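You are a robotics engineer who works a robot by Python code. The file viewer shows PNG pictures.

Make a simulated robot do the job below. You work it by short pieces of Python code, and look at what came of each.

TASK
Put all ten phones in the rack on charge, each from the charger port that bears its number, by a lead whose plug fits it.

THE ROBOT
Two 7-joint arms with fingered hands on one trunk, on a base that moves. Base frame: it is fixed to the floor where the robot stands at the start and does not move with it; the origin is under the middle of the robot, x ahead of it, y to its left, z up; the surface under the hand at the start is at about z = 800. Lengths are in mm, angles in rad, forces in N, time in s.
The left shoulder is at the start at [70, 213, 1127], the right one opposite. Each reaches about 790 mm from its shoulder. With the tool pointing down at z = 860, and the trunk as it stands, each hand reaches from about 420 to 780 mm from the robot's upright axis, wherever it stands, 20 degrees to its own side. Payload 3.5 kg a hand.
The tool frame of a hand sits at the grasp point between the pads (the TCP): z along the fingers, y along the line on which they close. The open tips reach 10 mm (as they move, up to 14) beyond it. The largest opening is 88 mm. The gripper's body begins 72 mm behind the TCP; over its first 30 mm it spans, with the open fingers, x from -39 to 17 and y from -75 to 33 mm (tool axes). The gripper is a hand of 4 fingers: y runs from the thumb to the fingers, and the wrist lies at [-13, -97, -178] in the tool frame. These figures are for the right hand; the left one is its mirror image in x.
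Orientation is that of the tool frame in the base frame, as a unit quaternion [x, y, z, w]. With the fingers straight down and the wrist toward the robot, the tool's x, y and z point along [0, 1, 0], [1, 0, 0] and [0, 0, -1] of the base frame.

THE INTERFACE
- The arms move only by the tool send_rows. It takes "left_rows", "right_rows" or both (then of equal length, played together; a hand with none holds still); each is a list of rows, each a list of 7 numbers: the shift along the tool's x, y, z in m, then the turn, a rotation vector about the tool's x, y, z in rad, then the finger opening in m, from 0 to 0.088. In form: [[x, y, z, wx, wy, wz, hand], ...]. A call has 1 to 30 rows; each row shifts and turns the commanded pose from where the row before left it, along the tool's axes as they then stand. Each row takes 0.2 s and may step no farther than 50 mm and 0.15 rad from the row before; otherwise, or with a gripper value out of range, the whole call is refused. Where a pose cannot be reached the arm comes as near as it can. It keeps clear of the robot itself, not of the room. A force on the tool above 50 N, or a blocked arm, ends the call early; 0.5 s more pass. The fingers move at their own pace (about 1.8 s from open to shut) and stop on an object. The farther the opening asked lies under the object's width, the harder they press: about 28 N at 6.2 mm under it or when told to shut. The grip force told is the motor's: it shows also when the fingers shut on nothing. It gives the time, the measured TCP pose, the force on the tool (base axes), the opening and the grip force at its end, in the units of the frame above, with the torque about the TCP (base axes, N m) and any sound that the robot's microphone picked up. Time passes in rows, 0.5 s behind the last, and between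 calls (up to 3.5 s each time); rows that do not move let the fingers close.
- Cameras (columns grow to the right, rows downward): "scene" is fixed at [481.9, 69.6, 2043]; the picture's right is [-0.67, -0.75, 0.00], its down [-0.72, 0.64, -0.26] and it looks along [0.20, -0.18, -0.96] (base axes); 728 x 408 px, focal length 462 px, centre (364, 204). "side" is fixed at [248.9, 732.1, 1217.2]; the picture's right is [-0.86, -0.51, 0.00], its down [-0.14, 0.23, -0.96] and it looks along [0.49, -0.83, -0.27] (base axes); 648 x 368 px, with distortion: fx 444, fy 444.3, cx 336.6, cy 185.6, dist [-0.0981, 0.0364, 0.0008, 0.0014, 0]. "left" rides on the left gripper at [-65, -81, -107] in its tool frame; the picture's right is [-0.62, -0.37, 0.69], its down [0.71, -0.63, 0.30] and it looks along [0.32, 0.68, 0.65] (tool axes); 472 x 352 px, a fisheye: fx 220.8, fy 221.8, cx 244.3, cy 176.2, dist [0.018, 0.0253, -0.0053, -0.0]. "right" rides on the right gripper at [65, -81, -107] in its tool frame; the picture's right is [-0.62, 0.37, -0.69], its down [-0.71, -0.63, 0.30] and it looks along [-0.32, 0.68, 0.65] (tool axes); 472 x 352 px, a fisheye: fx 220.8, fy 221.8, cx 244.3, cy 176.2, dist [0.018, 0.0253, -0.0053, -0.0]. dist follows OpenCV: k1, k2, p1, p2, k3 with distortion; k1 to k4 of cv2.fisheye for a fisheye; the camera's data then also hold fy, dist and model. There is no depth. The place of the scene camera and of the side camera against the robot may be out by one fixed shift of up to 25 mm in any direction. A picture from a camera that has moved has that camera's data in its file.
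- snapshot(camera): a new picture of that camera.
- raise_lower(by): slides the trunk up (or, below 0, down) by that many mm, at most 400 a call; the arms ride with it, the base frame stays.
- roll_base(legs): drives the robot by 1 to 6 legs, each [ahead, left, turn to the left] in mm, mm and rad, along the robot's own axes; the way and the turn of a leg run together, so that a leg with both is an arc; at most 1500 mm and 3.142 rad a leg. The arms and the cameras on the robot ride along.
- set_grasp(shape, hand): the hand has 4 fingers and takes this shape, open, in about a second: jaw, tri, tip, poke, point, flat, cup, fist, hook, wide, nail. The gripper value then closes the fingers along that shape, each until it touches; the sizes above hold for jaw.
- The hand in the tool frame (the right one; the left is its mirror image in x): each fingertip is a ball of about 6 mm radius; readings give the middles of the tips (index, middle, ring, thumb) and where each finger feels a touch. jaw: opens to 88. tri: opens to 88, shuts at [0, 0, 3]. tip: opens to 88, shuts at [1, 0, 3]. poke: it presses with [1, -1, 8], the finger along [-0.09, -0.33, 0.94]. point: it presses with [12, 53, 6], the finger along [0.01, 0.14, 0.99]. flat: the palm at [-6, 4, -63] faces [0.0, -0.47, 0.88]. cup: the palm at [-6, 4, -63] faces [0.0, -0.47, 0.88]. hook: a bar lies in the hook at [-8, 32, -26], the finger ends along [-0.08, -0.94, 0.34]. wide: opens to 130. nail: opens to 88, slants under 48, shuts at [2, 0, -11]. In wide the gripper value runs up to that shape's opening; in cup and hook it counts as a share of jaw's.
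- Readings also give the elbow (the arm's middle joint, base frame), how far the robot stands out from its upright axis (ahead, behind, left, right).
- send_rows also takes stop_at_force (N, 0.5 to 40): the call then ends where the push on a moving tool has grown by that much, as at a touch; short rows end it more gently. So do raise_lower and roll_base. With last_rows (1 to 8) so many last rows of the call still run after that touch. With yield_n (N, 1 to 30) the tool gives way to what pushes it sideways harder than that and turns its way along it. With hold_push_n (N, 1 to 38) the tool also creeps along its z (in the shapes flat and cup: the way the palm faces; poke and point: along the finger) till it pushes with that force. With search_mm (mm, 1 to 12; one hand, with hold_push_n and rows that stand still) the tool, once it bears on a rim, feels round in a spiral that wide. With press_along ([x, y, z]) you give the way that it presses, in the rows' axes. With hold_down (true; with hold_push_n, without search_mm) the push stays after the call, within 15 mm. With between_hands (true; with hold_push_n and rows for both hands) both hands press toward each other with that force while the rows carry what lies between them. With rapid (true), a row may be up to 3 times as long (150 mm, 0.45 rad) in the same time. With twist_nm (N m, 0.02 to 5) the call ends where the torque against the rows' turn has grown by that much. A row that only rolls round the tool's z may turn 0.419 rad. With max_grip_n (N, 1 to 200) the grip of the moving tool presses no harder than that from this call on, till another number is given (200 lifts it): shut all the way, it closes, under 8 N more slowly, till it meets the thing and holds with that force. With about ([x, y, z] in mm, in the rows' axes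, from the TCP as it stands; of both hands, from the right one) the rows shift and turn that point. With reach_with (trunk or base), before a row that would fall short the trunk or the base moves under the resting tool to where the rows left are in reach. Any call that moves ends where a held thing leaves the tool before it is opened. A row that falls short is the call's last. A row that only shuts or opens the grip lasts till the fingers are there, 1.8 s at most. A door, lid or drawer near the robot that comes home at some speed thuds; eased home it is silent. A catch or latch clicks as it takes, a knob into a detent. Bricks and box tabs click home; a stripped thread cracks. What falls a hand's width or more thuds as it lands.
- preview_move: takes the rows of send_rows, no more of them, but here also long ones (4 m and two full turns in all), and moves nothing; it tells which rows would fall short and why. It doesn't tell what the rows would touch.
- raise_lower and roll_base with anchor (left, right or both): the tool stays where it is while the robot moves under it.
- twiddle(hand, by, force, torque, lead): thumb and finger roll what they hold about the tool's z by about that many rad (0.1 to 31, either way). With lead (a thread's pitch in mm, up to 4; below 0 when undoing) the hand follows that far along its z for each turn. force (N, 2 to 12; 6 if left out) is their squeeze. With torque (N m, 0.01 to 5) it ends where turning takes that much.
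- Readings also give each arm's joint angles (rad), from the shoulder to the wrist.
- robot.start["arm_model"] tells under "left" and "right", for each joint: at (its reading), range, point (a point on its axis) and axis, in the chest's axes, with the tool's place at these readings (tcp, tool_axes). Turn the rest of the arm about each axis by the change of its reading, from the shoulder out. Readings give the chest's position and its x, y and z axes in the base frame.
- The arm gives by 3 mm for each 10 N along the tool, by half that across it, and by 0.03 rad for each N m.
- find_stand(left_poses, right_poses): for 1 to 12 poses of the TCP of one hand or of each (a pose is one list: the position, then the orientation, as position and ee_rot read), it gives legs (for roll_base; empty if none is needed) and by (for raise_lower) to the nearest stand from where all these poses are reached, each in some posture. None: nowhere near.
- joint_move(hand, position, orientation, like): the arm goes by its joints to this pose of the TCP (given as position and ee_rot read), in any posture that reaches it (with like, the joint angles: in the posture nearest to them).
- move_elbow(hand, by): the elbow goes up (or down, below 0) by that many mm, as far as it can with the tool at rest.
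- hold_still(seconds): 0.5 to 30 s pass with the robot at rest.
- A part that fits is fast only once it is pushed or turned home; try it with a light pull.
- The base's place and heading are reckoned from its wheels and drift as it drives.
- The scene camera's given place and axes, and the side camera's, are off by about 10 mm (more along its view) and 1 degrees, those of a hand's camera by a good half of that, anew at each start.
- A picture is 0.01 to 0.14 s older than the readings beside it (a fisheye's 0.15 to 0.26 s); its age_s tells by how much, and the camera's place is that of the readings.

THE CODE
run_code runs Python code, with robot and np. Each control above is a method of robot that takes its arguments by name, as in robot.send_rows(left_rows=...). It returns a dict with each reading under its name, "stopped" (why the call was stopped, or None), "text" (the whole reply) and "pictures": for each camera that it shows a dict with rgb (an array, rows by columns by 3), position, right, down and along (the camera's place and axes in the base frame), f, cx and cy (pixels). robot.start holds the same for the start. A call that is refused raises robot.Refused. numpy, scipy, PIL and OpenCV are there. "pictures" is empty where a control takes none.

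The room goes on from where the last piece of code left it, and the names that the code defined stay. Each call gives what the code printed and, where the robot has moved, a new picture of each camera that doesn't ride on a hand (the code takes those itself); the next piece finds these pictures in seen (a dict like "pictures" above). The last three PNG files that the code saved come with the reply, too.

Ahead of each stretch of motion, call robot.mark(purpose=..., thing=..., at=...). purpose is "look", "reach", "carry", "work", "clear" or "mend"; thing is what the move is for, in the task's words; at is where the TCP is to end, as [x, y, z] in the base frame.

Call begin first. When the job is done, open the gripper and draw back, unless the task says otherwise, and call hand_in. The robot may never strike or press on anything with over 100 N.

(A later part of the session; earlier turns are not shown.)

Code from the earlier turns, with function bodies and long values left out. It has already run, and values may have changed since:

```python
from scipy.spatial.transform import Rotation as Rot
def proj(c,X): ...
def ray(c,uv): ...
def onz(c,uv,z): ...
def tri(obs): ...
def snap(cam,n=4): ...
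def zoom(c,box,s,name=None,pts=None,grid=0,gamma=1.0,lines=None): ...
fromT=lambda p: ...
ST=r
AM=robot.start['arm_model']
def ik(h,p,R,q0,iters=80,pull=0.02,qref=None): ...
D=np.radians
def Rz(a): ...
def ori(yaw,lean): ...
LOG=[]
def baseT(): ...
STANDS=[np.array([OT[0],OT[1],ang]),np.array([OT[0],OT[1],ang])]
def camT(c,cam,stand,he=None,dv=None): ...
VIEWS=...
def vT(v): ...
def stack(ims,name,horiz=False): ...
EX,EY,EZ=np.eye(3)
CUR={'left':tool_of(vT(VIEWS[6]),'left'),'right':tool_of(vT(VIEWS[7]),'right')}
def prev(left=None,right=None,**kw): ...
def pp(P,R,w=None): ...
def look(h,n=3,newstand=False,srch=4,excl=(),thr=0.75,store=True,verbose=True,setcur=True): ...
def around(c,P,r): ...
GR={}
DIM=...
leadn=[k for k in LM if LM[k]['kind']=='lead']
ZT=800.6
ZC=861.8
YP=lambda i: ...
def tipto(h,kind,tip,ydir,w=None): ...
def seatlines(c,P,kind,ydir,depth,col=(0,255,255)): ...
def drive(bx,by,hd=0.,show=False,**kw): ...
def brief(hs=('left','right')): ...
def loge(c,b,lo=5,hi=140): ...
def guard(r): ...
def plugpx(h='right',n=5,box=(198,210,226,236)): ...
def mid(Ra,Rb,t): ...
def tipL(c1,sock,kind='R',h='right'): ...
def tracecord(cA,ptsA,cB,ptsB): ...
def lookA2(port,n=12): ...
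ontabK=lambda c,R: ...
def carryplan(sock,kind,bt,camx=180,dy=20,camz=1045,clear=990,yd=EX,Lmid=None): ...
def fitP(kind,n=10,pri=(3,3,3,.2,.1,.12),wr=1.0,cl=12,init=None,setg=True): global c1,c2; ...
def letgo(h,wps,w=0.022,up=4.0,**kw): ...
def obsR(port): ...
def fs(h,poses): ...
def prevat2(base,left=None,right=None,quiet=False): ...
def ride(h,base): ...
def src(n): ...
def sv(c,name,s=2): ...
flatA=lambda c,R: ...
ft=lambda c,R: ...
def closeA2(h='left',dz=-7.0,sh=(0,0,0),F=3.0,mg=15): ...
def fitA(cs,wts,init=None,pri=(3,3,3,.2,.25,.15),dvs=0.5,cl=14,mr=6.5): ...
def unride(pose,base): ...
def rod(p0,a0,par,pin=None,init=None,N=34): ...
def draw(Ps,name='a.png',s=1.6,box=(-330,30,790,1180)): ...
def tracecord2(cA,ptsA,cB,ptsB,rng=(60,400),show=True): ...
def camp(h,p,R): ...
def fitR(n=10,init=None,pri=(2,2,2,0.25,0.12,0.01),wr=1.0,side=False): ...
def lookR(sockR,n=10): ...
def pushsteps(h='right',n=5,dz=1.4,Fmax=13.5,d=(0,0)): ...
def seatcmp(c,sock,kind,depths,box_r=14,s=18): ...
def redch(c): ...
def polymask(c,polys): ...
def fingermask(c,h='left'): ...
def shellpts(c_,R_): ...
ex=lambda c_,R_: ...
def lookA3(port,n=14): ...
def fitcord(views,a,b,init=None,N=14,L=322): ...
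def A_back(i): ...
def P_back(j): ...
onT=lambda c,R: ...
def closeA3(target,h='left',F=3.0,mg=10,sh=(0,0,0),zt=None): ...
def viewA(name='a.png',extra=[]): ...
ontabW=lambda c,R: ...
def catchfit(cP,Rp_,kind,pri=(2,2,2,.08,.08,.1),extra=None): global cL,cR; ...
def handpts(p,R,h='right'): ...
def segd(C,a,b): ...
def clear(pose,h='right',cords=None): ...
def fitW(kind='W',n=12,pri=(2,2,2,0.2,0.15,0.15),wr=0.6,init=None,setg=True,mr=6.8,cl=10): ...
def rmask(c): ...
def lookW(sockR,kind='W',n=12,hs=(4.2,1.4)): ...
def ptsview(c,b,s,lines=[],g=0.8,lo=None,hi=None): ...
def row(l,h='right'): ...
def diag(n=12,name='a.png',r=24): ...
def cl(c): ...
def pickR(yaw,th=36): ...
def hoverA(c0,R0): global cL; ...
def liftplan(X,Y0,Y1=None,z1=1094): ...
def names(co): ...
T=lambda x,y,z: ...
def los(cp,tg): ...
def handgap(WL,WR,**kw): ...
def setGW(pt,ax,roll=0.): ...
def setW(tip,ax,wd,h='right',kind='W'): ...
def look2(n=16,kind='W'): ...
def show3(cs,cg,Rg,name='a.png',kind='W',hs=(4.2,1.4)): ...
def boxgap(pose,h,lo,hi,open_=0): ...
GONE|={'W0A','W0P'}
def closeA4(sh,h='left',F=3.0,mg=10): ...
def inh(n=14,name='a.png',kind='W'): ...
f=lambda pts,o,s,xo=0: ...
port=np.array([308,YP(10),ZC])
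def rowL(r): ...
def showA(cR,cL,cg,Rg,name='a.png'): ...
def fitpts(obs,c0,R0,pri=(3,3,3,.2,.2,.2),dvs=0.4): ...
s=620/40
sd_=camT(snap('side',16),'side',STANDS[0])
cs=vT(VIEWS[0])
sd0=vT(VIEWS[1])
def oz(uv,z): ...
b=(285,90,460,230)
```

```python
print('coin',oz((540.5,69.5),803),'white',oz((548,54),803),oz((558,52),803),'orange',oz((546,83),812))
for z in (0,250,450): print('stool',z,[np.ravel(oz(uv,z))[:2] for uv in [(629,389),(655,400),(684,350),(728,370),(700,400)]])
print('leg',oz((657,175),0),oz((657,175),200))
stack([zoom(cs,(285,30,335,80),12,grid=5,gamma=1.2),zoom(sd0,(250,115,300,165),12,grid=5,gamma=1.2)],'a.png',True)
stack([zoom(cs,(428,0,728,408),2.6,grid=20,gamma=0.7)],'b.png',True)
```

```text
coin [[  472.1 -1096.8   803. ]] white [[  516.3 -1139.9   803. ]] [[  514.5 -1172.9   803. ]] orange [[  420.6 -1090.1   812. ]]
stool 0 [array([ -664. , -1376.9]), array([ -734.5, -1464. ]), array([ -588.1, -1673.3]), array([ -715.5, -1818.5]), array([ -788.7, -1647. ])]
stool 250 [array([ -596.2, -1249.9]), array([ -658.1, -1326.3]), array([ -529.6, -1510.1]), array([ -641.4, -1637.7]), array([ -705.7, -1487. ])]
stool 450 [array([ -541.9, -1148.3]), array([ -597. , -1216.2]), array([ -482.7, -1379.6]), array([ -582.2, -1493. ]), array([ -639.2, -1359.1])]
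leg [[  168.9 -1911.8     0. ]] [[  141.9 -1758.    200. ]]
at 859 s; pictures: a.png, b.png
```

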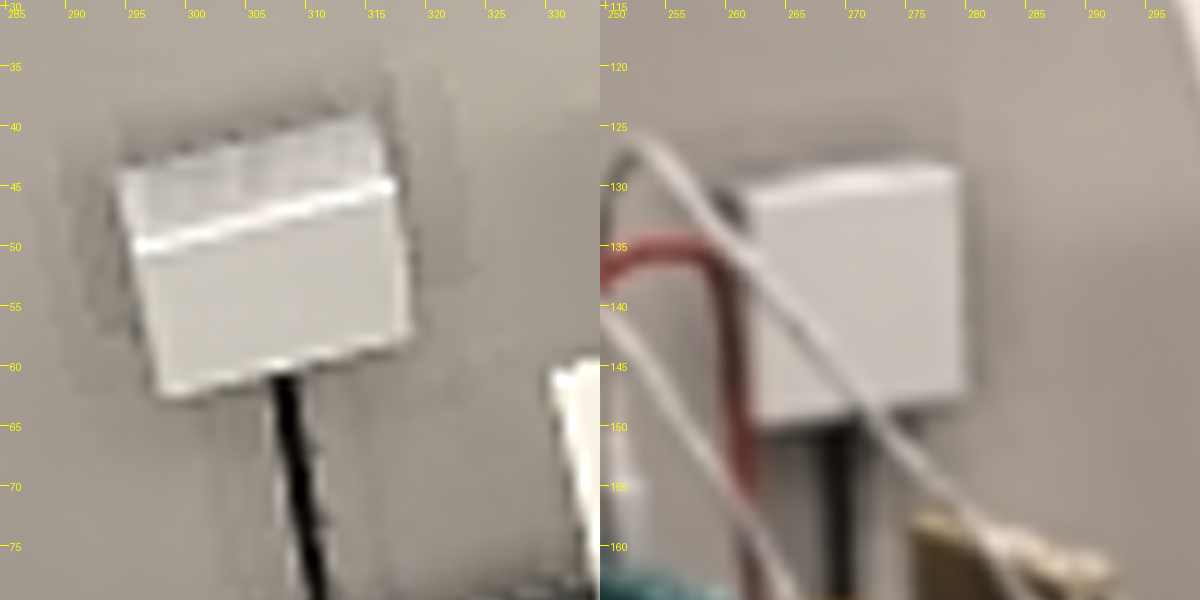

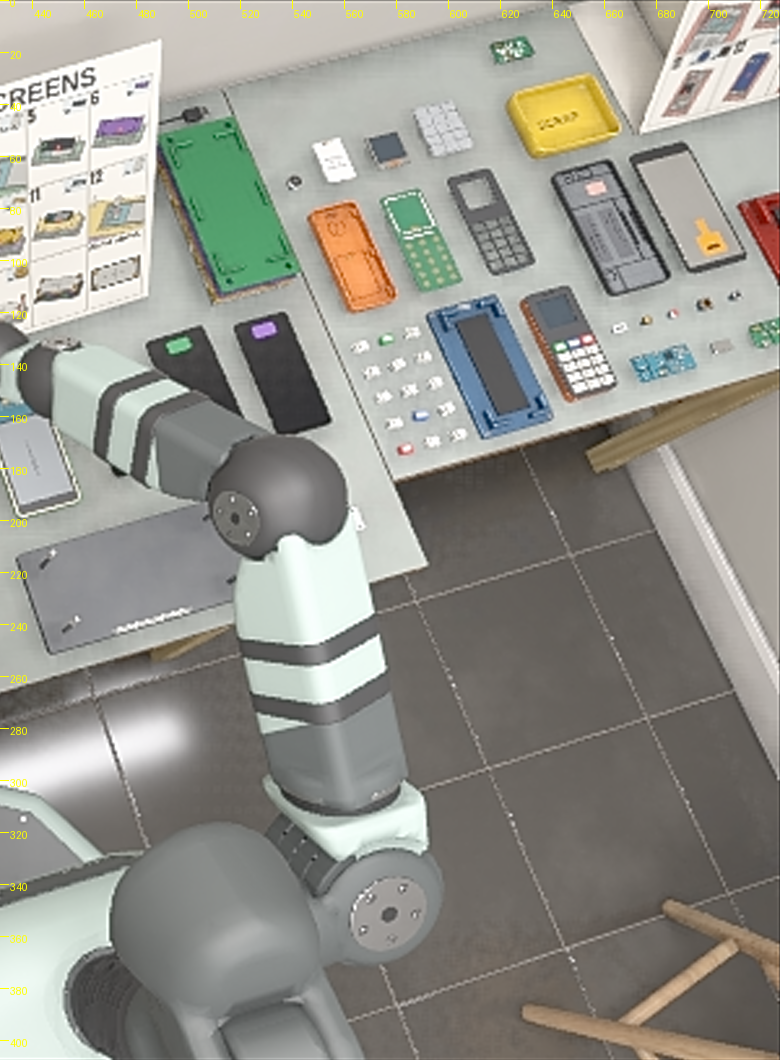

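```python
for a,b in [((295.7,50),(261.7,131.3)),((317.3,45),(279.5,128.8)),((318.8,57),(280,147)),((298,62.6),(262,150.3))]:
    X_,e=tri([(cs,a),(sd0,b)]);print(X_,e)
zt=tri([(cs,(295.7,50)),(sd0,(261.7,131.3))])[0][2]
print(oz((294.3,43.7),zt),oz((315.7,38.7),zt))
X_,e=tri([(cs,(331,61)),(sd0,(297.5,112.5))]);print('sign TL',X_,e)
X_,e=tri([(cs,(351,154.6)),(sd0,(328,213.5))]);print('sign FL',X_,e)
X_,e=tri([(cs,(484.3,113.5)),(sd0,(432.5,186.5))]);print('sign FR',X_,e)
print(ST['chest position'],baseT(),ST['trunk travel left (down, up)'])
print(AM['right']['range'])
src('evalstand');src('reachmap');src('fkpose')
```

```text
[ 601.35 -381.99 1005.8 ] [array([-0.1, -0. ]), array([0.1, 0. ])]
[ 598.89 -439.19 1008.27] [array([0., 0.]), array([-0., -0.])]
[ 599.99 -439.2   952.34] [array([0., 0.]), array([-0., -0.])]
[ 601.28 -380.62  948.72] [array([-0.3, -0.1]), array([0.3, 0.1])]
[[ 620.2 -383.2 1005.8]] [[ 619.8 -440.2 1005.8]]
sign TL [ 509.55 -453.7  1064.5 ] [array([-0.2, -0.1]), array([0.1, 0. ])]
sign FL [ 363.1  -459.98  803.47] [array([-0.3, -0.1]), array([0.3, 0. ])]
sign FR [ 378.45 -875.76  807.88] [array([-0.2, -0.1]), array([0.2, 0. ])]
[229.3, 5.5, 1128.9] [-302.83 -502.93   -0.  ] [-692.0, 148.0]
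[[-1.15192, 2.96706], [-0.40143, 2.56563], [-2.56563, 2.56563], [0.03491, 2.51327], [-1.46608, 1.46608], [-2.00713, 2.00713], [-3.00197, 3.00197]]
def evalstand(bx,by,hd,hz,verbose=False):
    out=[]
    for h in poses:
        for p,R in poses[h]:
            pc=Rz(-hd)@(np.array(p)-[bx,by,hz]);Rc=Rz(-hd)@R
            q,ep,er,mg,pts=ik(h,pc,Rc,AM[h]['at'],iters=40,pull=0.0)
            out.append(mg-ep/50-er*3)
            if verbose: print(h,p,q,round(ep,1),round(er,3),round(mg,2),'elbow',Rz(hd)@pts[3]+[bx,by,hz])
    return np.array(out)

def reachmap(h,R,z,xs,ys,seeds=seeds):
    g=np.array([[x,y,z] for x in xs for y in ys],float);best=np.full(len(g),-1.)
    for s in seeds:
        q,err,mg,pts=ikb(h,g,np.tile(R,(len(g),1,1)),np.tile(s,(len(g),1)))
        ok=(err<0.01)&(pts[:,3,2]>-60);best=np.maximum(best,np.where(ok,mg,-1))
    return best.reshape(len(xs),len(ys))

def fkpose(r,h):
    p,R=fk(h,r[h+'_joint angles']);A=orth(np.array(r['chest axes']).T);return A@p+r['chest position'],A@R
at 859 s; pictures: none, as the robot has not moved
```

```python
stack([zoom(sd0,(330,170,648,368),4,grid=20,gamma=0.6)],'a.png',True)
stack([zoom(cs,(330,200,640,408),4,grid=20,gamma=0.6)],'b.png',True)
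st0=robot.start['pictures']
stack([zoom(dict(cs,rgb=st0['scene']['rgb'].astype(np.float32)),(0,0,728,408),1.6,grid=50,gamma=0.7),],'c.png',True)
```

```text
at 859 s; pictures: a.png, b.png, c.png
```

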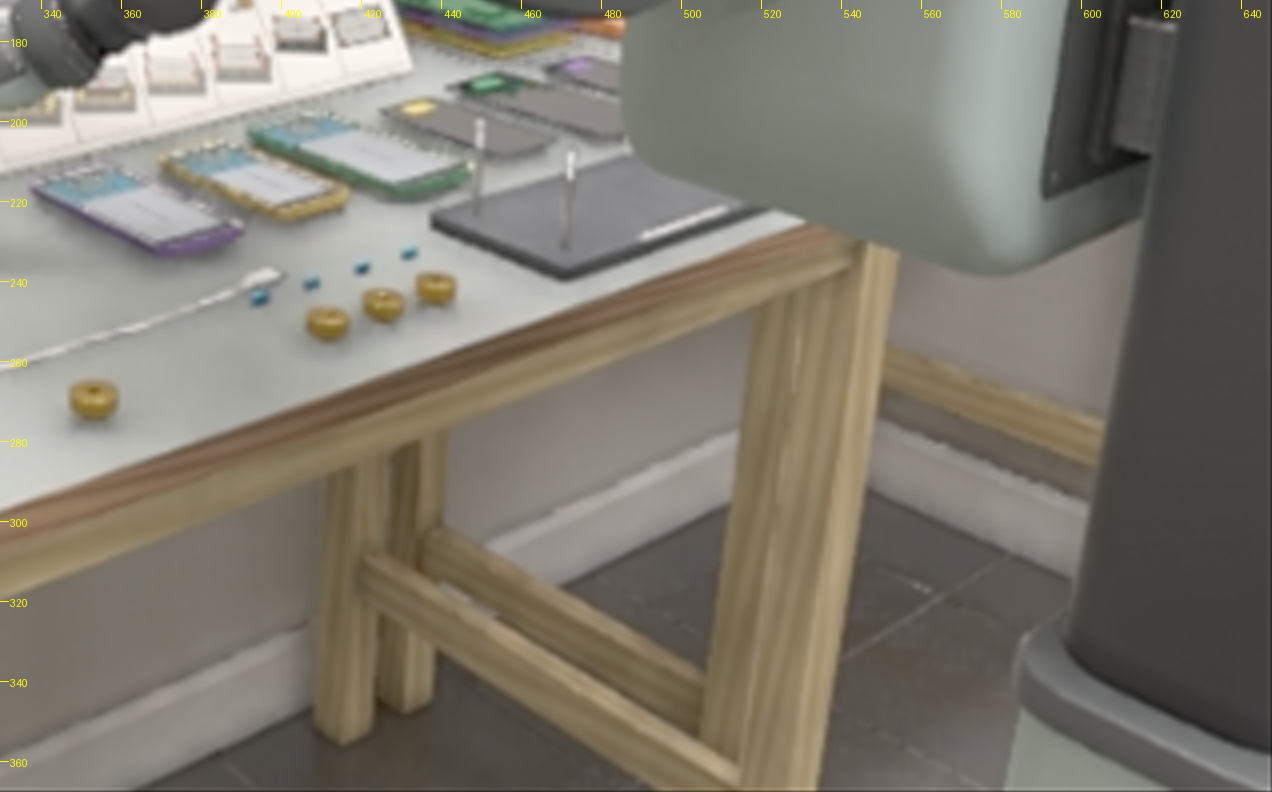

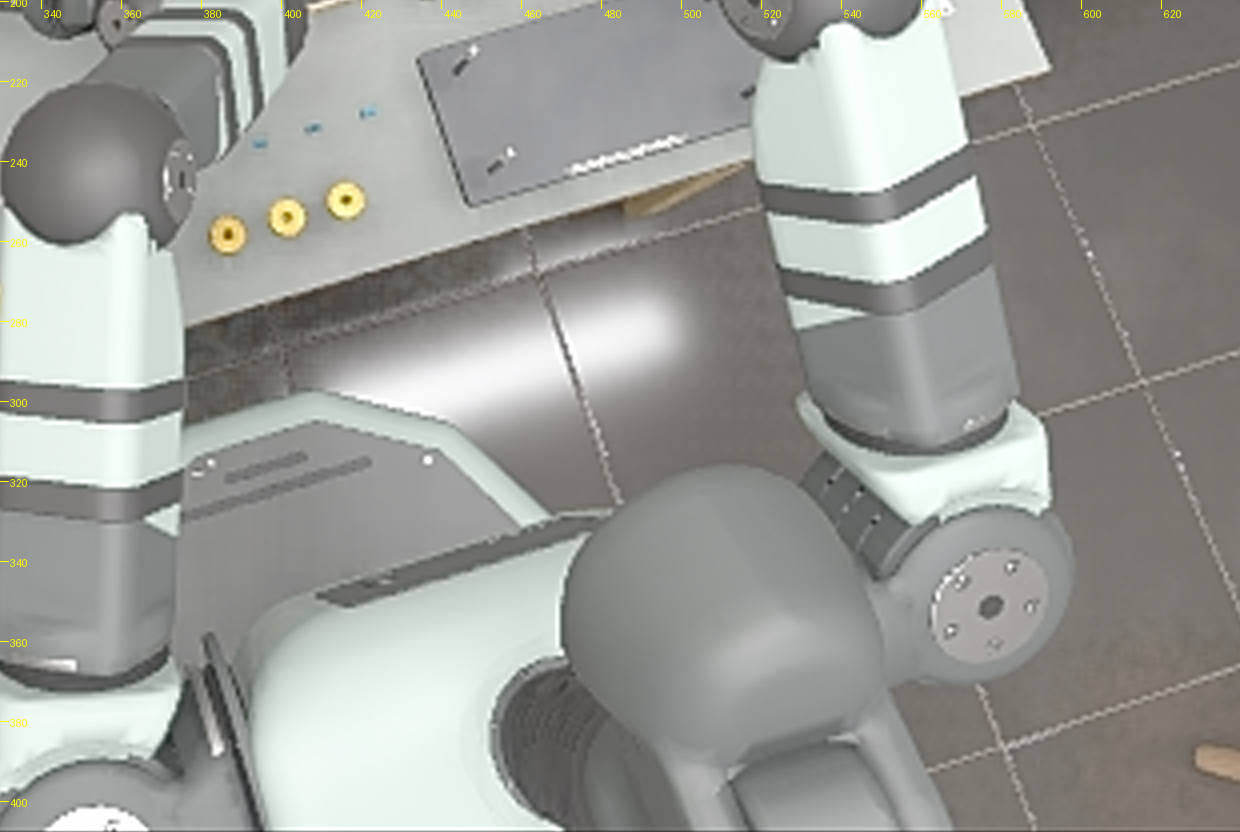

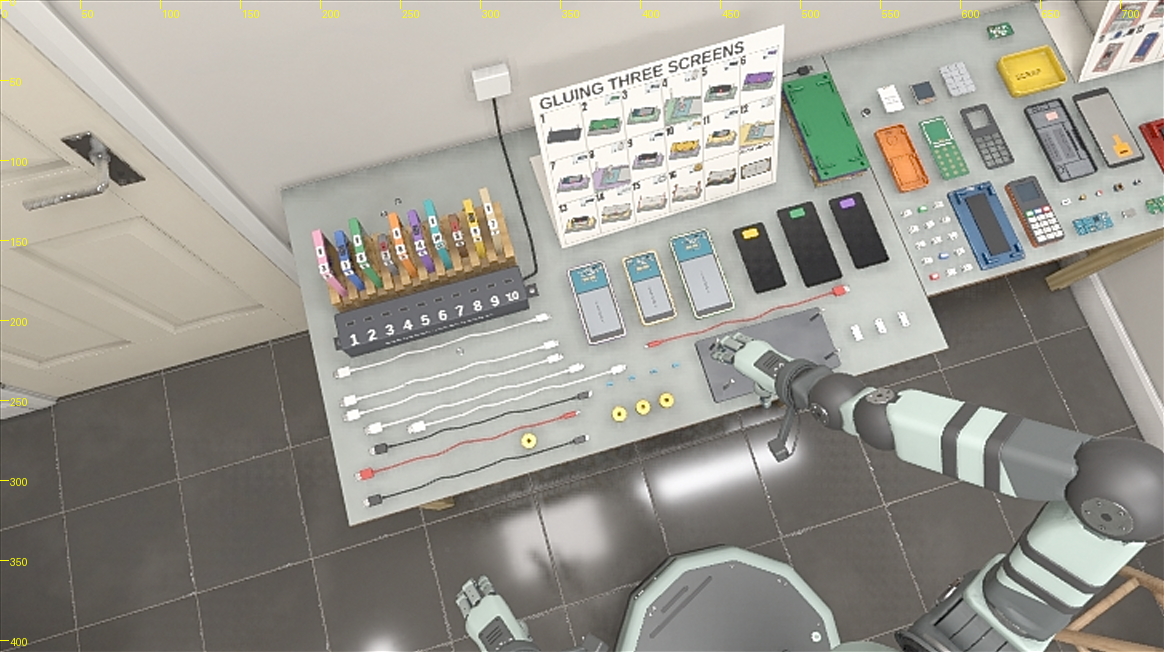

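```python
stack([zoom(cs,(470,225,530,265),14,grid=5,gamma=0.6)],'a.png',True)
print('leg foot',oz((486,250.5),0),oz((487.5,254),0),oz((496,252.5),0))
s0=dict(cs,rgb=st0['scene']['rgb'].astype(np.float32))
print('left leg foot',oz((263,316),0),oz((272,318),0),oz((283,315),0))
for z in (200,250,300,350): print(z,[ (np.ravel(oz(uv,z))[:2]-baseT()[:2]).round() for uv in [(405,297.5),(441,305),(465,328),(373,307)]])
def ony(c,uv,Y):
    d=ray(c,uv)[0];return (c['position']+d*(Y-c['position'][1])/d[1]).round()
def onx(c,uv,X):
    d=ray(c,uv)[0];return (c['position']+d*(X-c['position'][0])/d[0]).round()
for Y in (-503+100,-503+130,-503+160): print(Y,'chest bottom rear',ony(sd0,(580,238.5),Y),'front',ony(sd0,(487,210),Y),'housing top',ony(sd0,(585,335),Y))
for X in (20,40,60): print(X,'leg edges',onx(sd0,(523,300),X),onx(sd0,(536,300),X),onx(sd0,(543,300),X),onx(sd0,(548,300),X),onx(sd0,(514,300),X))
print('rear leg',oz((414,356),0),oz((430,348),0),oz((406,351),0),oz((423,352),0))
print([ (l['t'],l['stands out']) for l in LOG[:3]])
```

```text
leg foot [[   55.5 -1000.6     0. ]] [[   38.6 -1001.6     0. ]] [[   34.3 -1041.      0. ]]
left leg foot [[56.  25.2  0. ]] [[37.  -9.9  0. ]] [[ 36.  -58.1   0. ]]
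200 [array([256., -59.]), array([ 188., -186.]), array([  79., -248.]), array([256.,  73.])]
250 [array([254., -53.]), array([ 189., -177.]), array([  82., -237.]), array([254.,  76.])]
300 [array([252., -46.]), array([ 189., -167.]), array([  85., -226.]), array([253.,  78.])]
350 [array([251., -40.]), array([ 189., -158.]), array([  89., -214.]), array([251.,  81.])]
-403 chest bottom rear [-339. -403.  986.] front [-188. -403.  983.] housing top [-368. -403.  854.]
-373 chest bottom rear [-353. -373.  999.] front [-210. -373.  995.] housing top [-381. -373.  874.]
-343 chest bottom rear [-367. -343. 1011.] front [-232. -343. 1008.] housing top [-393. -343.  893.]
20 leg edges [  20. -896.  553.] [  20. -967.  529.] [   20. -1007.   515.] [   20. -1037.   504.] [  20. -850.  569.]
40 leg edges [  40. -930.  532.] [   40. -1003.   507.] [   40. -1045.   492.] [   40. -1076.   481.] [  40. -883.  548.]
60 leg edges [  60. -964.  511.] [   60. -1039.   485.] [   60. -1082.   470.] [   60. -1114.   459.] [  60. -915.  528.]
rear leg [[-283.3 -549.     0. ]] [[-271.8 -624.5    0. ]] [[-254.5 -522.6    0. ]] [[-278.8 -590.8    0. ]]
[(3.6, [530.0, 265.0, 271.0, 377.0]), (6.0, [531.0, 265.0, 275.0, 374.0]), (8.9, [536.0, 265.0, 274.0, 274.0])]
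at 859 s; pictures: a.png
```

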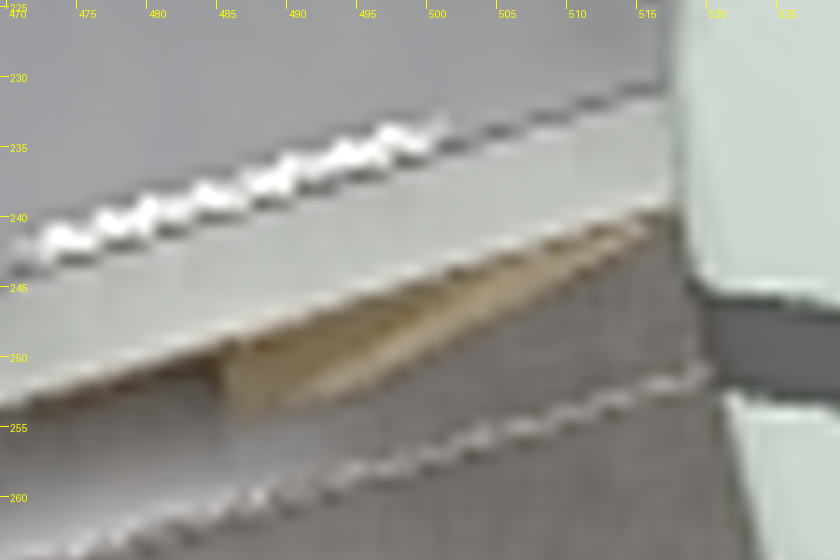

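```python
XW=620.
u_=np.linspace(0,1,28)[:,None,None];v_=np.linspace(0,1,44)[None,:,None]
SGN=((1-u_)*((1-v_)*np.array([363,-460,801.])+v_*np.array([380,-879,801.]))+u_*((1-v_)*np.array([510,-454,1064.])+v_*np.array([529,-874,1064.]))).reshape(-1,3)
FRlo,FRhi=np.array([351,-1048,800.]),np.array([562,-948,827.])
def handcaps(p,R,h,w=0.012):
    "hand capsules with the index and thumb opened to w"
    s=1 if h=='right' else -1;k=(w*1000-10)/78
    def L(a,b): return np.array(a,float)+k*(np.array(b,float)-a)
    t0,t1,t2=L((0,-11,2.5),(0,-50,1)),L((0,-22,-12),(0,-48,-20)),L((-3,-32,-40),(-3,-46,-48))
    i0,i1,i2=L((0,11,3),(5,49,2)),L((3,22,-18),(5,46,-22)),L((5,28,-45),(5,39,-48))
    caps=[(t0,t1,7),(t1,t2,10),(t2,(-8,-40,-70),14),(i0,i1,6.5),(i1,i2,8),(i2,(5,20,-72),10),
      ((-8,-3,-43),(-9,14,-26),6.5),((-9,14,-26),(-9,28,-45),8),((-9,28,-45),(-9,22,-72),9),((-21,-5,-50),(-22,13,-30),6.5),((-22,13,-30),(-24,26,-48),8),((-24,26,-48),(-24,20,-74),9),
      ((2,18,-84),(2,-55,-98),15),((-24,18,-84),(-24,-55,-98),15),((-11,-40,-110),(-13,-97,-178),40),((65,-81,-107),(68,-90,-118),20),((65,-90,-118),(15,-100,-160),10)]
    return [(p+R@(np.array(a)*[s,1,1]),p+R@(np.array(b)*[s,1,1]),r) for a,b,r in caps]
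def envgap(caps):
    P=np.concatenate([np.linspace(a,b,8) for a,b,r in caps]);r=np.repeat([c[2] for c in caps],8)
    wall=XW-P[:,0]-r;fr=np.linalg.norm(np.maximum(np.maximum(FRlo-P,P-FRhi),0),axis=1)-r
    sg=np.min([segd(SGN,a,b).min()-r_ for a,b,r_ in caps])
    return dict(wall=(int(wall.min()),int(wall.argmin()//8)),fr=(int(fr.min()),int(fr.argmin()//8)),sign=int(sg),tab=int((P[:,2]-r-ZT)[16:24].min()),low=int(np.sort((P[:,2]-r-ZT).reshape(-1,8).min(1))[2]))
def armsim(h,base,poses,q0=None,hz=1128.,verbose=True):
    q=np.array(ST[h+'_joint angles']) if q0 is None else q0;out=[]
    for P_ in poses:
        o=np.array([base[0],base[1],hz]);A=Rz(base[2])
        q,ep,er,mg,pts=ik(h,A.T@(P_[0]-o),A.T@P_[1],q,iters=60,pull=0.0,qref=q);W=pts@A.T+o
        caps=[(W[1],W[3],52),(W[3],W[4],46),(W[4],W[5],48)]
        sg=min(segd(SGN,a,b).min()-r for a,b,r in caps);wl=min(XW-max(a[0],b[0])-r for a,b,r in caps);zl=min(min(a[2],b[2])-r for a,b,r in caps)
        out.append((ep+300*er,mg,sg,wl,zl,np.linalg.norm(W[5]-W[1])))
        if verbose: print('q',q.round(2),'err',round(ep+300*er,1),'mg',round(mg,2),'sign',int(sg),'wall',int(wl),'zlow',int(zl),'elbow',W[3].round(),'wrist',W[5].round(),'reach',int(out[-1][5]))
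    return np.array(out),q
Ryw=lambda a:Rot.from_euler('y',a).as_matrix()
def idxpose(tip,R,w=0.088): return (np.array(tip,float)-R@np.array([-5,49,2.]),R,w)
for tilt in (12,16,20):
  for lean in (0,-10,-20):
    Rd=Ryw(D(tilt))@ori(0,D(lean));P_=idxpose([588.7,-1010,813.8],Rd)
    print(tilt,lean,'z',Rd[:,2],'thumb',(P_[0]+Rd@[0,-50,1]).round(),envgap(handcaps(P_[0],Rd,'left',0.088)))
for X in (555,565,575):
  for Y in (-1085,-1100):
    for yw in (0,-15):
        Rk=Rz(D(yw))@Ryw(D(-1.5))@ori(0,D(-36));P_=pp([X,Y,807],Rk);print(X,Y,yw,envgap(handcaps(P_[0],Rk,'left',0.02)))
```

```text
12 0 z [-0.21  0.   -0.98] thumb [  492. -1005.   835.] {'wall': (20, 5), 'fr': (1, 0), 'sign': 77, 'tab': 67, 'low': 29}
12 -10 z [-0.2  -0.17 -0.96] thumb [  492. -1005.   834.] {'wall': (20, 5), 'fr': (0, 0), 'sign': 47, 'tab': 65, 'low': 28}
12 -20 z [-0.2  -0.34 -0.92] thumb [  492. -1005.   834.] {'wall': (21, 5), 'fr': (0, 0), 'sign': 17, 'tab': 62, 'low': 27}
16 0 z [-0.28  0.   -0.96] thumb [  494. -1005.   842.] {'wall': (17, 5), 'fr': (8, 0), 'sign': 77, 'tab': 73, 'low': 34}
16 -10 z [-0.27 -0.17 -0.95] thumb [  494. -1005.   841.] {'wall': (17, 5), 'fr': (7, 0), 'sign': 46, 'tab': 71, 'low': 33}
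16 -20 z [-0.26 -0.34 -0.9 ] thumb [  493. -1005.   840.] {'wall': (17, 5), 'fr': (6, 0), 'sign': 16, 'tab': 67, 'low': 32}
20 0 z [-0.34  0.   -0.94] thumb [  496. -1005.   849.] {'wall': (13, 5), 'fr': (14, 0), 'sign': 77, 'tab': 78, 'low': 40}
20 -10 z [-0.34 -0.17 -0.93] thumb [  496. -1005.   848.] {'wall': (13, 5), 'fr': (13, 0), 'sign': 46, 'tab': 76, 'low': 40}
20 -20 z [-0.32 -0.34 -0.88] thumb [  495. -1005.   847.] {'wall': (14, 5), 'fr': (10, 10), 'sign': 16, 'tab': 73, 'low': 37}
555 -1085 0 {'wall': (26, 5), 'fr': (-5, 9), 'sign': 51, 'tab': 26, 'low': 9}
555 -1085 -15 {'wall': (15, 13), 'fr': (0, 2), 'sign': 33, 'tab': 26, 'low': 9}
555 -1100 0 {'wall': (26, 5), 'fr': (2, 9), 'sign': 66, 'tab': 26, 'low': 9}
555 -1100 -15 {'wall': (15, 13), 'fr': (4, 9), 'sign': 48, 'tab': 26, 'low': 9}
565 -1085 0 {'wall': (16, 5), 'fr': (0, 9), 'sign': 51, 'tab': 26, 'low': 9}
565 -1085 -15 {'wall': (5, 13), 'fr': (0, 2), 'sign': 37, 'tab': 26, 'low': 9}
565 -1100 0 {'wall': (16, 5), 'fr': (3, 9), 'sign': 66, 'tab': 26, 'low': 9}
565 -1100 -15 {'wall': (5, 13), 'fr': (6, 2), 'sign': 51, 'tab': 26, 'low': 9}
575 -1085 0 {'wall': (6, 5), 'fr': (1, 2), 'sign': 52, 'tab': 26, 'low': 9}
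575 -1085 -15 {'wall': (-4, 13), 'fr': (0, 2), 'sign': 41, 'tab': 26, 'low': 9}
575 -1100 0 {'wall': (6, 5), 'fr': (7, 9), 'sign': 67, 'tab': 26, 'low': 9}
575 -1100 -15 {'wall': (-4, 13), 'fr': (6, 2), 'sign': 54, 'tab': 26, 'low': 9}
at 859 s; pictures: none, as the robot has not moved
```

```python
Rd=Ryw(D(19))@ori(0,D(-5));Rk=Ryw(D(-1.5))@ori(0,D(-36))
KP=[idxpose([470,-1010,950],Rd),idxpose([588.7,-1010,813.8],Rd),idxpose([562,-1112,813.8],Ryw(D(15))@ori(0,D(-15))),pp([562,-1107,807],Rk),pp([560,-1090,1000],ori(D(-15),D(-5))),pp([520,-1060,1130],ori(D(-40),D(25)))]
q0=np.array([2.3,0.05,0,1.6,0,0,0.6])
res=[]
for bx in (-110,-140,-170,-200,-230):
    by=-997+np.sqrt(297**2-(35-bx)**2)
    for hd in (-0.5,-0.7,-0.9,-1.1):
        o,_=armsim('left',(bx,by,hd),KP,q0,verbose=False)
        print(bx,int(by),hd,'err',o[:,0].round(0),'mg',o[:,1].round(2),'sign',o[:,2].min().round(),'reach',o[:,5].round())
```

```text
-110 -737 -0.5 err [ 0. 22. 46. 18. 36. 31.] mg [0.2  0.16 0.02 0.03 0.   0.  ] sign 34.0 reach [521. 590. 590. 591. 590. 590.]
-110 -737 -0.7 err [0. 0. 0. 0. 0. 0.] mg [0.42 0.42 0.23 0.41 0.25 0.11] sign 52.0 reach [476. 568. 589. 565. 579. 566.]
-110 -737 -0.9 err [0. 0. 0. 0. 0. 0.] mg [0.48 0.63 0.5  0.63 0.47 0.34] sign 49.0 reach [433. 529. 547. 526. 537. 524.]
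-110 -737 -1.1 err [0. 0. 0. 0. 0. 0.] mg [0.37 0.75 0.65 0.75 0.52 0.37] sign 49.0 reach [394. 494. 509. 491. 498. 486.]
-140 -757 -0.5 err [ 0. 34. 52. 33. 43. 23.] mg [0.23 0.22 0.08 0.14 0.09 0.  ] sign 36.0 reach [527. 590. 590. 586. 590. 590.]
-140 -757 -0.7 err [   0.    0.    5. 1498. 1609. 1327.] mg [0.43 0.45 0.08 0.   0.   0.  ] sign 50.0 reach [483. 580. 591. 530. 530. 530.]
-140 -757 -0.9 err [0. 0. 0. 0. 0. 0.] mg [0.49 0.66 0.54 0.67 0.49 0.35] sign 48.0 reach [441. 541. 555. 535. 545. 529.]
-140 -757 -1.1 err [0. 0. 0. 0. 0. 0.] mg [0.4  0.81 0.71 0.83 0.58 0.37] sign 49.0 reach [404. 509. 518. 502. 508. 492.]
-170 -782 -0.5 err [ 0. 45. 57. 34. 48. 26.] mg [0.27 0.28 0.15 0.24 0.16 0.06] sign 38.0 reach [531. 590. 590. 590. 590. 590.]
-170 -782 -0.7 err [   0.    0.   11. 2222. 1523.  884.] mg [0.45 0.3  0.01 0.   0.   0.  ] sign 41.0 reach [488. 590. 590. 530. 589. 520.]
-170 -782 -0.9 err [0. 0. 0. 0. 0. 0.] mg [0.5  0.72 0.6  0.74 0.54 0.36] sign 48.0 reach [447. 553. 560. 544. 552. 532.]
-170 -782 -1.1 err [0. 0. 0. 0. 0. 0.] mg [0.41 0.89 0.78 0.91 0.65 0.4 ] sign 49.0 reach [412. 523. 526. 513. 517. 496.]
-200 -815 -0.5 err [ 0. 54. 60. 41. 50. 23.] mg [0.33 0.35 0.22 0.34 0.1  0.1 ] sign 39.0 reach [534. 589. 589. 589. 591. 591.]
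-200 -815 -0.7 err [   0.    9.   14. 2221. 1473.  741.] mg [0.47 0.08 0.   0.   0.   0.  ] sign 41.0 reach [491. 591. 590. 532. 590. 530.]
-200 -815 -0.9 err [0. 0. 0. 0. 0. 0.] mg [0.5  0.78 0.69 0.83 0.63 0.41] sign 49.0 reach [452. 564. 565. 552. 557. 533.]
-200 -815 -1.1 err [0. 0. 0. 0. 0. 0.] mg [0.43 0.98 0.86 1.01 0.7  0.43] sign 49.0 reach [421. 536. 532. 523. 525. 499.]
-230 -862 -0.5 err [ 0. 57. 55. 43. 49. 17.] mg [0.4 0.3 0.3 0.3 0.1 0.1] sign 42.0 reach [533. 590. 590. 590. 591. 591.]
-230 -862 -0.7 err [   0.   15.   13. 1779. 1731. 1557.] mg [0.51 0.11 0.   0.   0.   0.  ] sign 45.0 reach [492. 592. 590. 530. 530. 530.]
-230 -862 -0.9 err [0. 0. 0. 0. 0. 0.] mg [0.49 0.67 0.76 0.84 0.73 0.46] sign 49.0 reach [456. 573. 565. 557. 560. 530.]
-230 -862 -1.1 err [0. 0. 0. 0. 0. 0.] mg [0.44 0.91 0.96 1.04 0.7  0.49] sign 49.0 reach [428. 548. 536. 532. 531. 500.]
at 859 s; pictures: none, as the robot has not moved
```

```python
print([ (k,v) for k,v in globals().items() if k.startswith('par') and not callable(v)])
print(DIM)
qL=np.array([2.3,0.05,0,1.9,0,0,-0.6])
B=(-288,-340,0)
for yw in (-90,-115,-135):
  for ln in (0,20,40):
    for P_ in ([90,-230,1090],):
        o,q=armsim('left',B,[pp(P_,ori(D(a),D(ln))) for a in np.linspace(-30,yw,4)],qL,verbose=False);print(yw,ln,P_,o[-1].round(2),q.round(2))
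port9=np.array([308,YP(9),ZC])
GRrev=(np.array([-2.6,-0.6,7.8]),Ryw(D(-54)))
g_=GR['left'];GR['left']=GRrev;g9=tipto('left','A',port9+[0,0,3],-EY);GR['left']=g_
print(g9[0],g9[1])
for B_ in ((-288,-340,0),(-288,-280,0),(-288,-400,0)):
    armsim('left',B_,[g9],qL)
```

```text
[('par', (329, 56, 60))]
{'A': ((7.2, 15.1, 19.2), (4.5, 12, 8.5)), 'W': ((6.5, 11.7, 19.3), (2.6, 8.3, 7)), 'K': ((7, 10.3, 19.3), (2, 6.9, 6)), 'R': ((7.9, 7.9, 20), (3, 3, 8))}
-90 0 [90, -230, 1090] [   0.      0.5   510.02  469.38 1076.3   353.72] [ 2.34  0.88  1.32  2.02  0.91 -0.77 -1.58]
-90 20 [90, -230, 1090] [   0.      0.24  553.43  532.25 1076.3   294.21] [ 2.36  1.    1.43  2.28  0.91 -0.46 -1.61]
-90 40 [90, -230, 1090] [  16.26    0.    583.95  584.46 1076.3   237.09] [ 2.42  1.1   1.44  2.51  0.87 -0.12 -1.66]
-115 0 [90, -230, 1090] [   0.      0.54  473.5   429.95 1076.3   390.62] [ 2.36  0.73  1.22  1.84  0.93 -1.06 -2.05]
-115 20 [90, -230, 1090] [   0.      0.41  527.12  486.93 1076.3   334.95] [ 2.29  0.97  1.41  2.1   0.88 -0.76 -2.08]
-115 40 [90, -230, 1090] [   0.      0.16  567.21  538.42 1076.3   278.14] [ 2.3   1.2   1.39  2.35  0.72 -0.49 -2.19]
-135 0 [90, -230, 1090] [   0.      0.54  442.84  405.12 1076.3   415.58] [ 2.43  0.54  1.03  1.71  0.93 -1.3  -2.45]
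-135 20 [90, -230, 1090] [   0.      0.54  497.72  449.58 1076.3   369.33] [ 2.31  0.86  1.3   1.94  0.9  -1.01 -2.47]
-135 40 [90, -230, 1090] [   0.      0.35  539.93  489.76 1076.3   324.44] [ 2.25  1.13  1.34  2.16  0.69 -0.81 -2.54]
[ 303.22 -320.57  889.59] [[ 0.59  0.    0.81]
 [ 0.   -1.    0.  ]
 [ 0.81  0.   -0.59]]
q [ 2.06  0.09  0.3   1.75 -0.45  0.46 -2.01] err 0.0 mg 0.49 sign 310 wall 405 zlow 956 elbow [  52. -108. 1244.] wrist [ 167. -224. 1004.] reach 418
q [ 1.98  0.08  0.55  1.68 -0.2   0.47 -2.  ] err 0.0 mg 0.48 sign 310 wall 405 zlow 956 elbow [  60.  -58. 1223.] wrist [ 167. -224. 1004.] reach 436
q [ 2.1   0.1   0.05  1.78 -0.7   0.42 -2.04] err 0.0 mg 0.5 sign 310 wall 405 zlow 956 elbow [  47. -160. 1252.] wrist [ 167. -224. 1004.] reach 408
at 859 s; pictures: none, as the robot has not moved
```

```python
GONE.update(['top6']) if isinstance(GONE,set) else None
def arcpath(b0,b1,n=12):
    d=Rz(-b0[2])@np.array([b1[0]-b0[0],b1[1]-b0[1],0]);phi=b1[2]-b0[2];leg=Rz(-phi/2)@d/np.sinc(phi/2/np.pi);out=[]
    for t in np.linspace(0,1,n):
        q=Rz(b0[2])@Rz(phi*t/2)@leg*t*np.sinc(phi*t/2/np.pi);out.append(np.array([b0[0]+q[0],b0[1]+q[1],b0[2]+phi*t]))
    return out
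def carried(pose,b0,b):
    A=Rz(b[2]-b0[2]);return (A@(np.asarray(pose[0])-[b0[0],b0[1],0])+[b[0],b[1],0],A@pose[1])
BF=np.array([-180,-790,-1.1]);b0=baseT()
Ltr=unride((np.array([290,-985,985.]),Rd,0.03),BF);print(Ltr[0],np.degrees(Rot.from_matrix(Ltr[1]@CUR['left'][1].T).magnitude()))
for b in arcpath(b0,BF,9):
    pl=carried(Ltr,b0,b);pr=carried(CUR['right'],b0,b)
    print(b.round(2),'leg',int(np.hypot(35-b[0],-997-b[1])-270),'L',pl[0].round(),envgap(handcaps(*pl,'left',0.03))['sign'],clear(pl,'left'),'R',pr[0].round(),envgap(handcaps(*pr,'right',0.02))['sign'])
p,R=CUR['left']
WL=[(p-R[:,2]*18+[0,0,8],R,0.018),(p-R[:,2]*70+[0,10,10],R,0.02),Ltr]
armsim('left',b0,WL)
prev(left=WL)
```

```text
[  85.24 -173.8   985.  ] 58.19015362842384
[-302.83 -502.93   -0.  ] leg 328 L [  85. -174.  985.] 411 {} R [ 290. -505.  914.] 96
[-271.11 -528.94   -0.14] leg 289 L [ 158. -256.  985.] 321 {} R [ 316. -612.  914.] 79
[-243.23 -559.04   -0.28] leg 248 L [ 219. -347.  985.] 227 {} R [ 327. -721.  914.] 75
[-219.73 -592.67   -0.41] leg 207 L [ 268. -446.  985.] 149 {} R [ 323. -831.  914.] 82
[-201.05 -629.19   -0.55] leg 167 L [ 302. -551.  985.] 117 {} R [ 304. -940.  914.] 115
[-187.53 -667.93   -0.69] leg 127 L [ 321. -659.  985.] 102 {} R [  271. -1045.   914.] 207
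[-179.43 -708.14   -0.83] leg 89 L [ 326. -769.  985.] 102 {} R [  223. -1144.   914.] 313
[-176.91 -749.09   -0.96] leg 56 L [ 315. -878.  985.] 114 {} R [  162. -1236.   914.] 420
[-180.  -790.    -1.1] leg 28 L [ 290. -985.  985.] 162 {} R [   89. -1319.   914.] 527
q [ 2.   -0.27  0.49  1.54  1.23  0.11  2.04] err 0.0 mg 0.13 sign 236 wall 420 zlow 956 elbow [  30. -384. 1222.] wrist [ 151. -448. 1005.] reach 435
q [ 2.19 -0.27  0.53  1.81  1.22  0.07  2.17] err 0.0 mg 0.13 sign 288 wall 459 zlow 993 elbow [   8. -383. 1270.] wrist [ 113. -438. 1042.] reach 387
q [ 2.87  0.76  0.32  2.24  1.12 -0.24  0.6 ] err 0.0 mg 0.1 sign 486 wall 527 zlow 1076 elbow [-148.  -93. 1333.] wrist [  45. -191. 1183.] reach 301
14 ['every row is in reach']
at 859 s; pictures: scene, side
```

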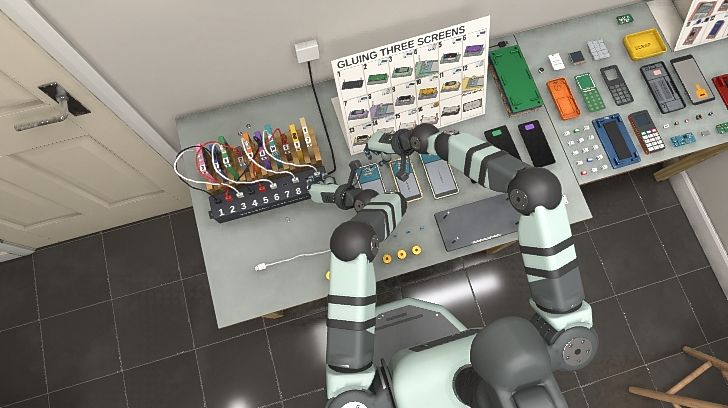

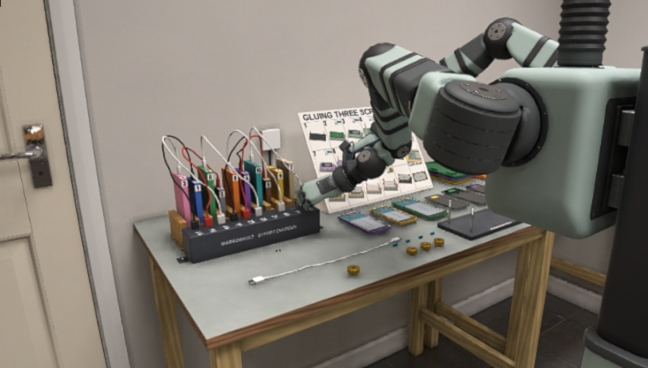

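```python
Ltr=unride((np.array([312,-988,975.]),Rd,0.03),BF)
p,R=CUR['left']
WL=[(p-R[:,2]*16+[0,0,7],R,0.018),(p-R[:,2]*70+[0,10,10],R,0.02),Ltr]
robot.mark(purpose='clear',thing='large plug in port 10',at=fromT(Ltr[0]).tolist())
r=letgo('left',WL,w=0.018,up=9,max_grip_n=10)
cR=look('right',20,excl=leadn,verbose=False,store=False);cL=look('left',20,excl=leadn,verbose=True,store=False)
b=around(cR,port+[0,0,10],22);e=loge(cR,b,10,230);s_=500/(b[2]-b[0])
stack([zoom(e,b,s_,grid=5,gamma=1),zoom(e,b,s_,gamma=1,lines=seatlines(cR,port,'A',EY,8.5))],'a.png',True)
stack([zoom(cR,(0,0,472,352),2,grid=50),zoom(cL,(0,0,472,352),2,grid=50)],'b.png',True)
cR10,cL10=cR,cL
```

```text
t 860.7 stopped: None []
  left T [ 303.6 -348.3  875.3] F [ 0.5 -0.4  0. ] w 18.7 g 0.0 q [ 1.92 -0.24  0.53  1.45  1.27  0.17  1.97] 
t 864.0 stopped: None []
  left T [  98.2 -152.7  975.7] F [-0.   0.1  0.2] w 28.1 g 0.1 q [ 2.88  0.68  0.16  2.18  0.96 -0.25  0.55] 
left n 13 inl 12 med 0.27 dv [-0.08 -1.02 -0.92] [ 1.06 -1.62  6.33] sd [0.46 0.47 0.35]
  pinch at [  96.69 -156.43  971.39] was [  97.38 -157.43  971.65] dR [-3.72  2.85  5.81]
at 864 s; pictures: scene, side, a.png, b.png
```

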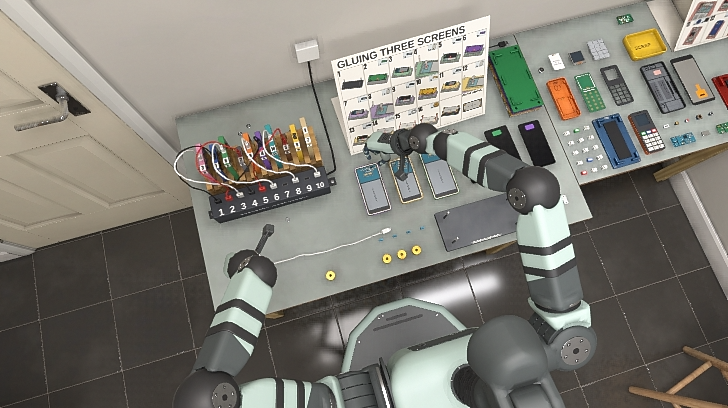

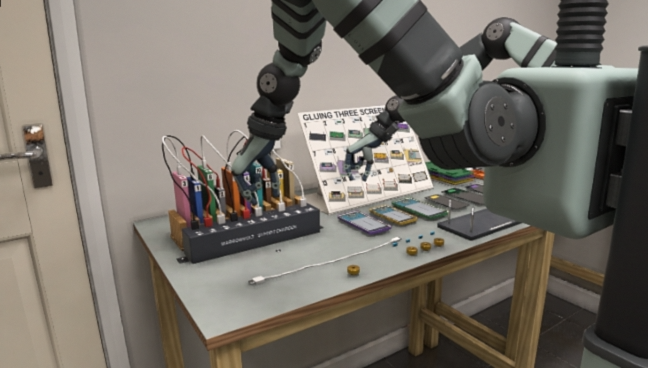

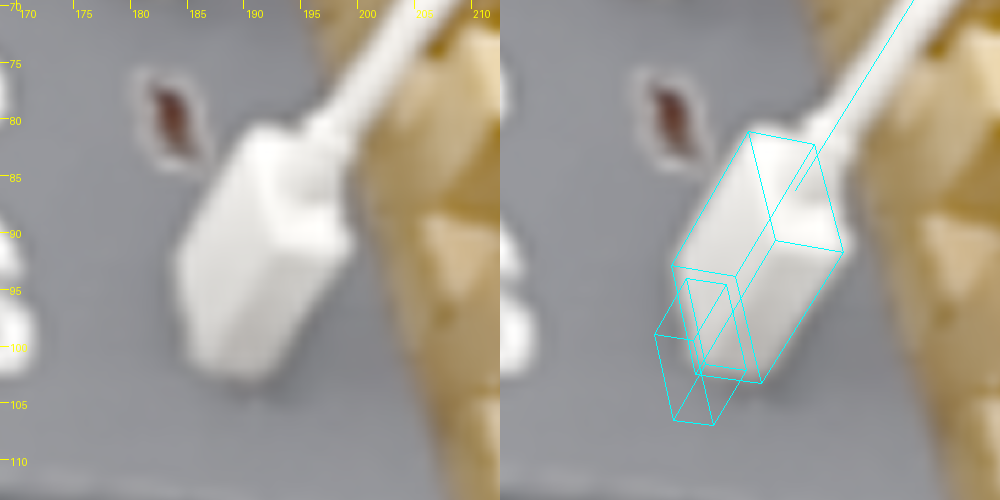

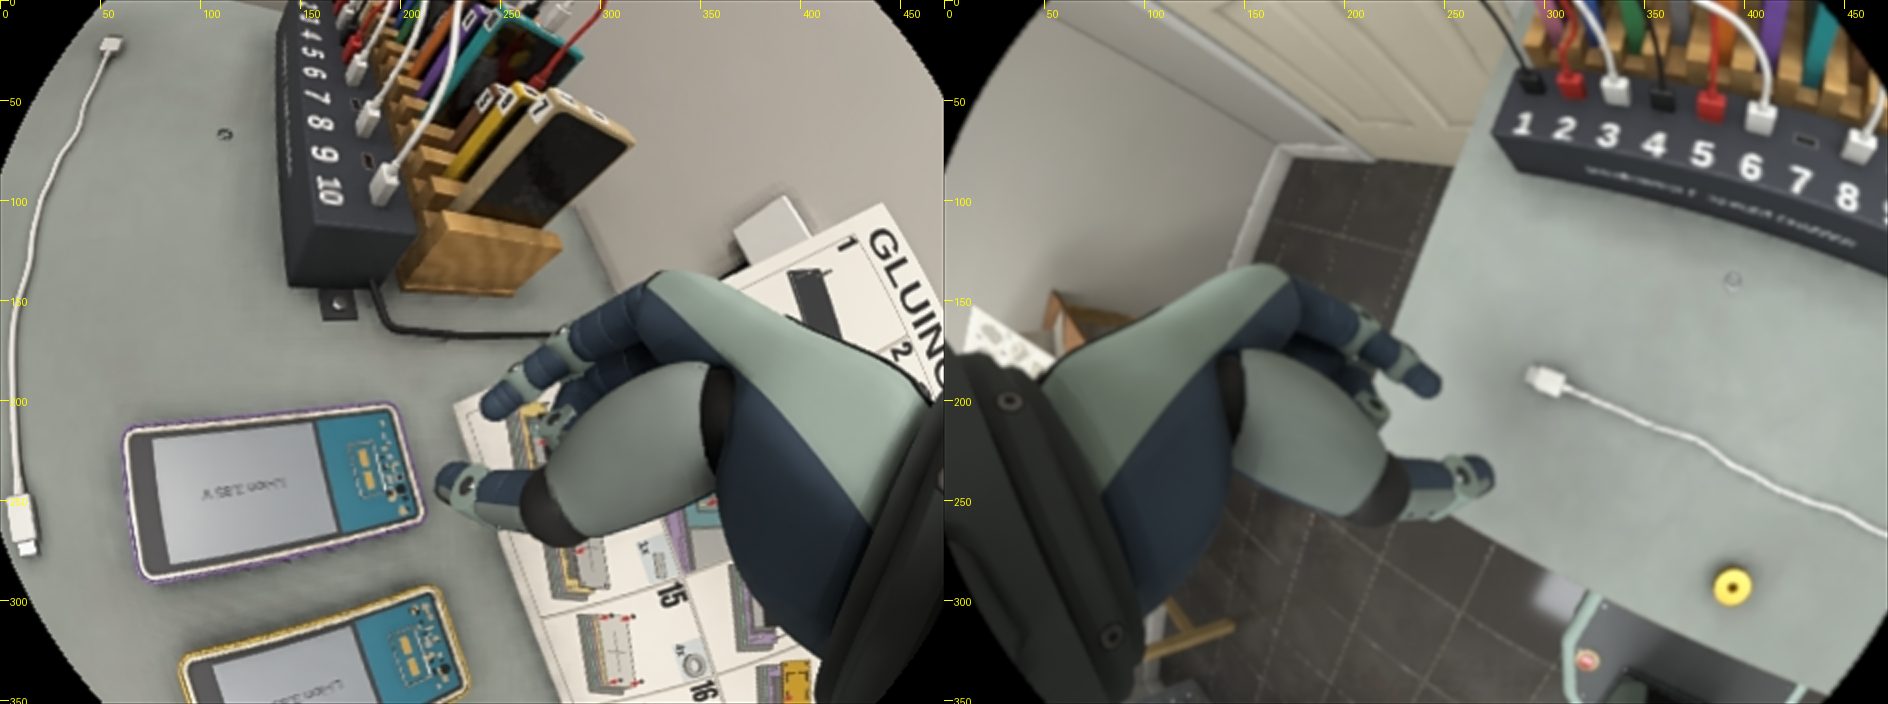

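```python
b0=baseT()
robot.mark(purpose='reach',thing='black lead behind the sign, for phone 9',at=fromT([545,-1005,830]).tolist())
r=drive(*BF)
print(CUR['left'][0],CUR['right'][0]);brief()
cL=look('left',12,excl=leadn,verbose=True,store=False,setcur=False);cR=look('right',8,excl=leadn,verbose=True,store=False,setcur=False)
stack([zoom(cL,(0,0,472,352),3,grid=50)],'b.png',True)
```

```text
drive: stopped None baseT [-178.81 -785.4    -1.12] []
[ 310.05 -995.44  974.92] [   76.57 -1320.89   915.5 ]
t 867.3 stopped: None []
  left T [ 310.1 -995.4  975.6] F [-0.   0.4 -0.5] w 28.1 g 0.2 q [ 2.88  0.68  0.16  2.18  0.96 -0.25  0.55] 
  right T [   76.6 -1320.9   916.9] F [ 0.  -0.2  0.4] w 21.5 g 0.0 q [ 2.12  0.03  0.38  1.35 -0.15 -0.34 -0.48] 
no landmarks
no landmarks
at 867 s; pictures: scene, side, b.png
```

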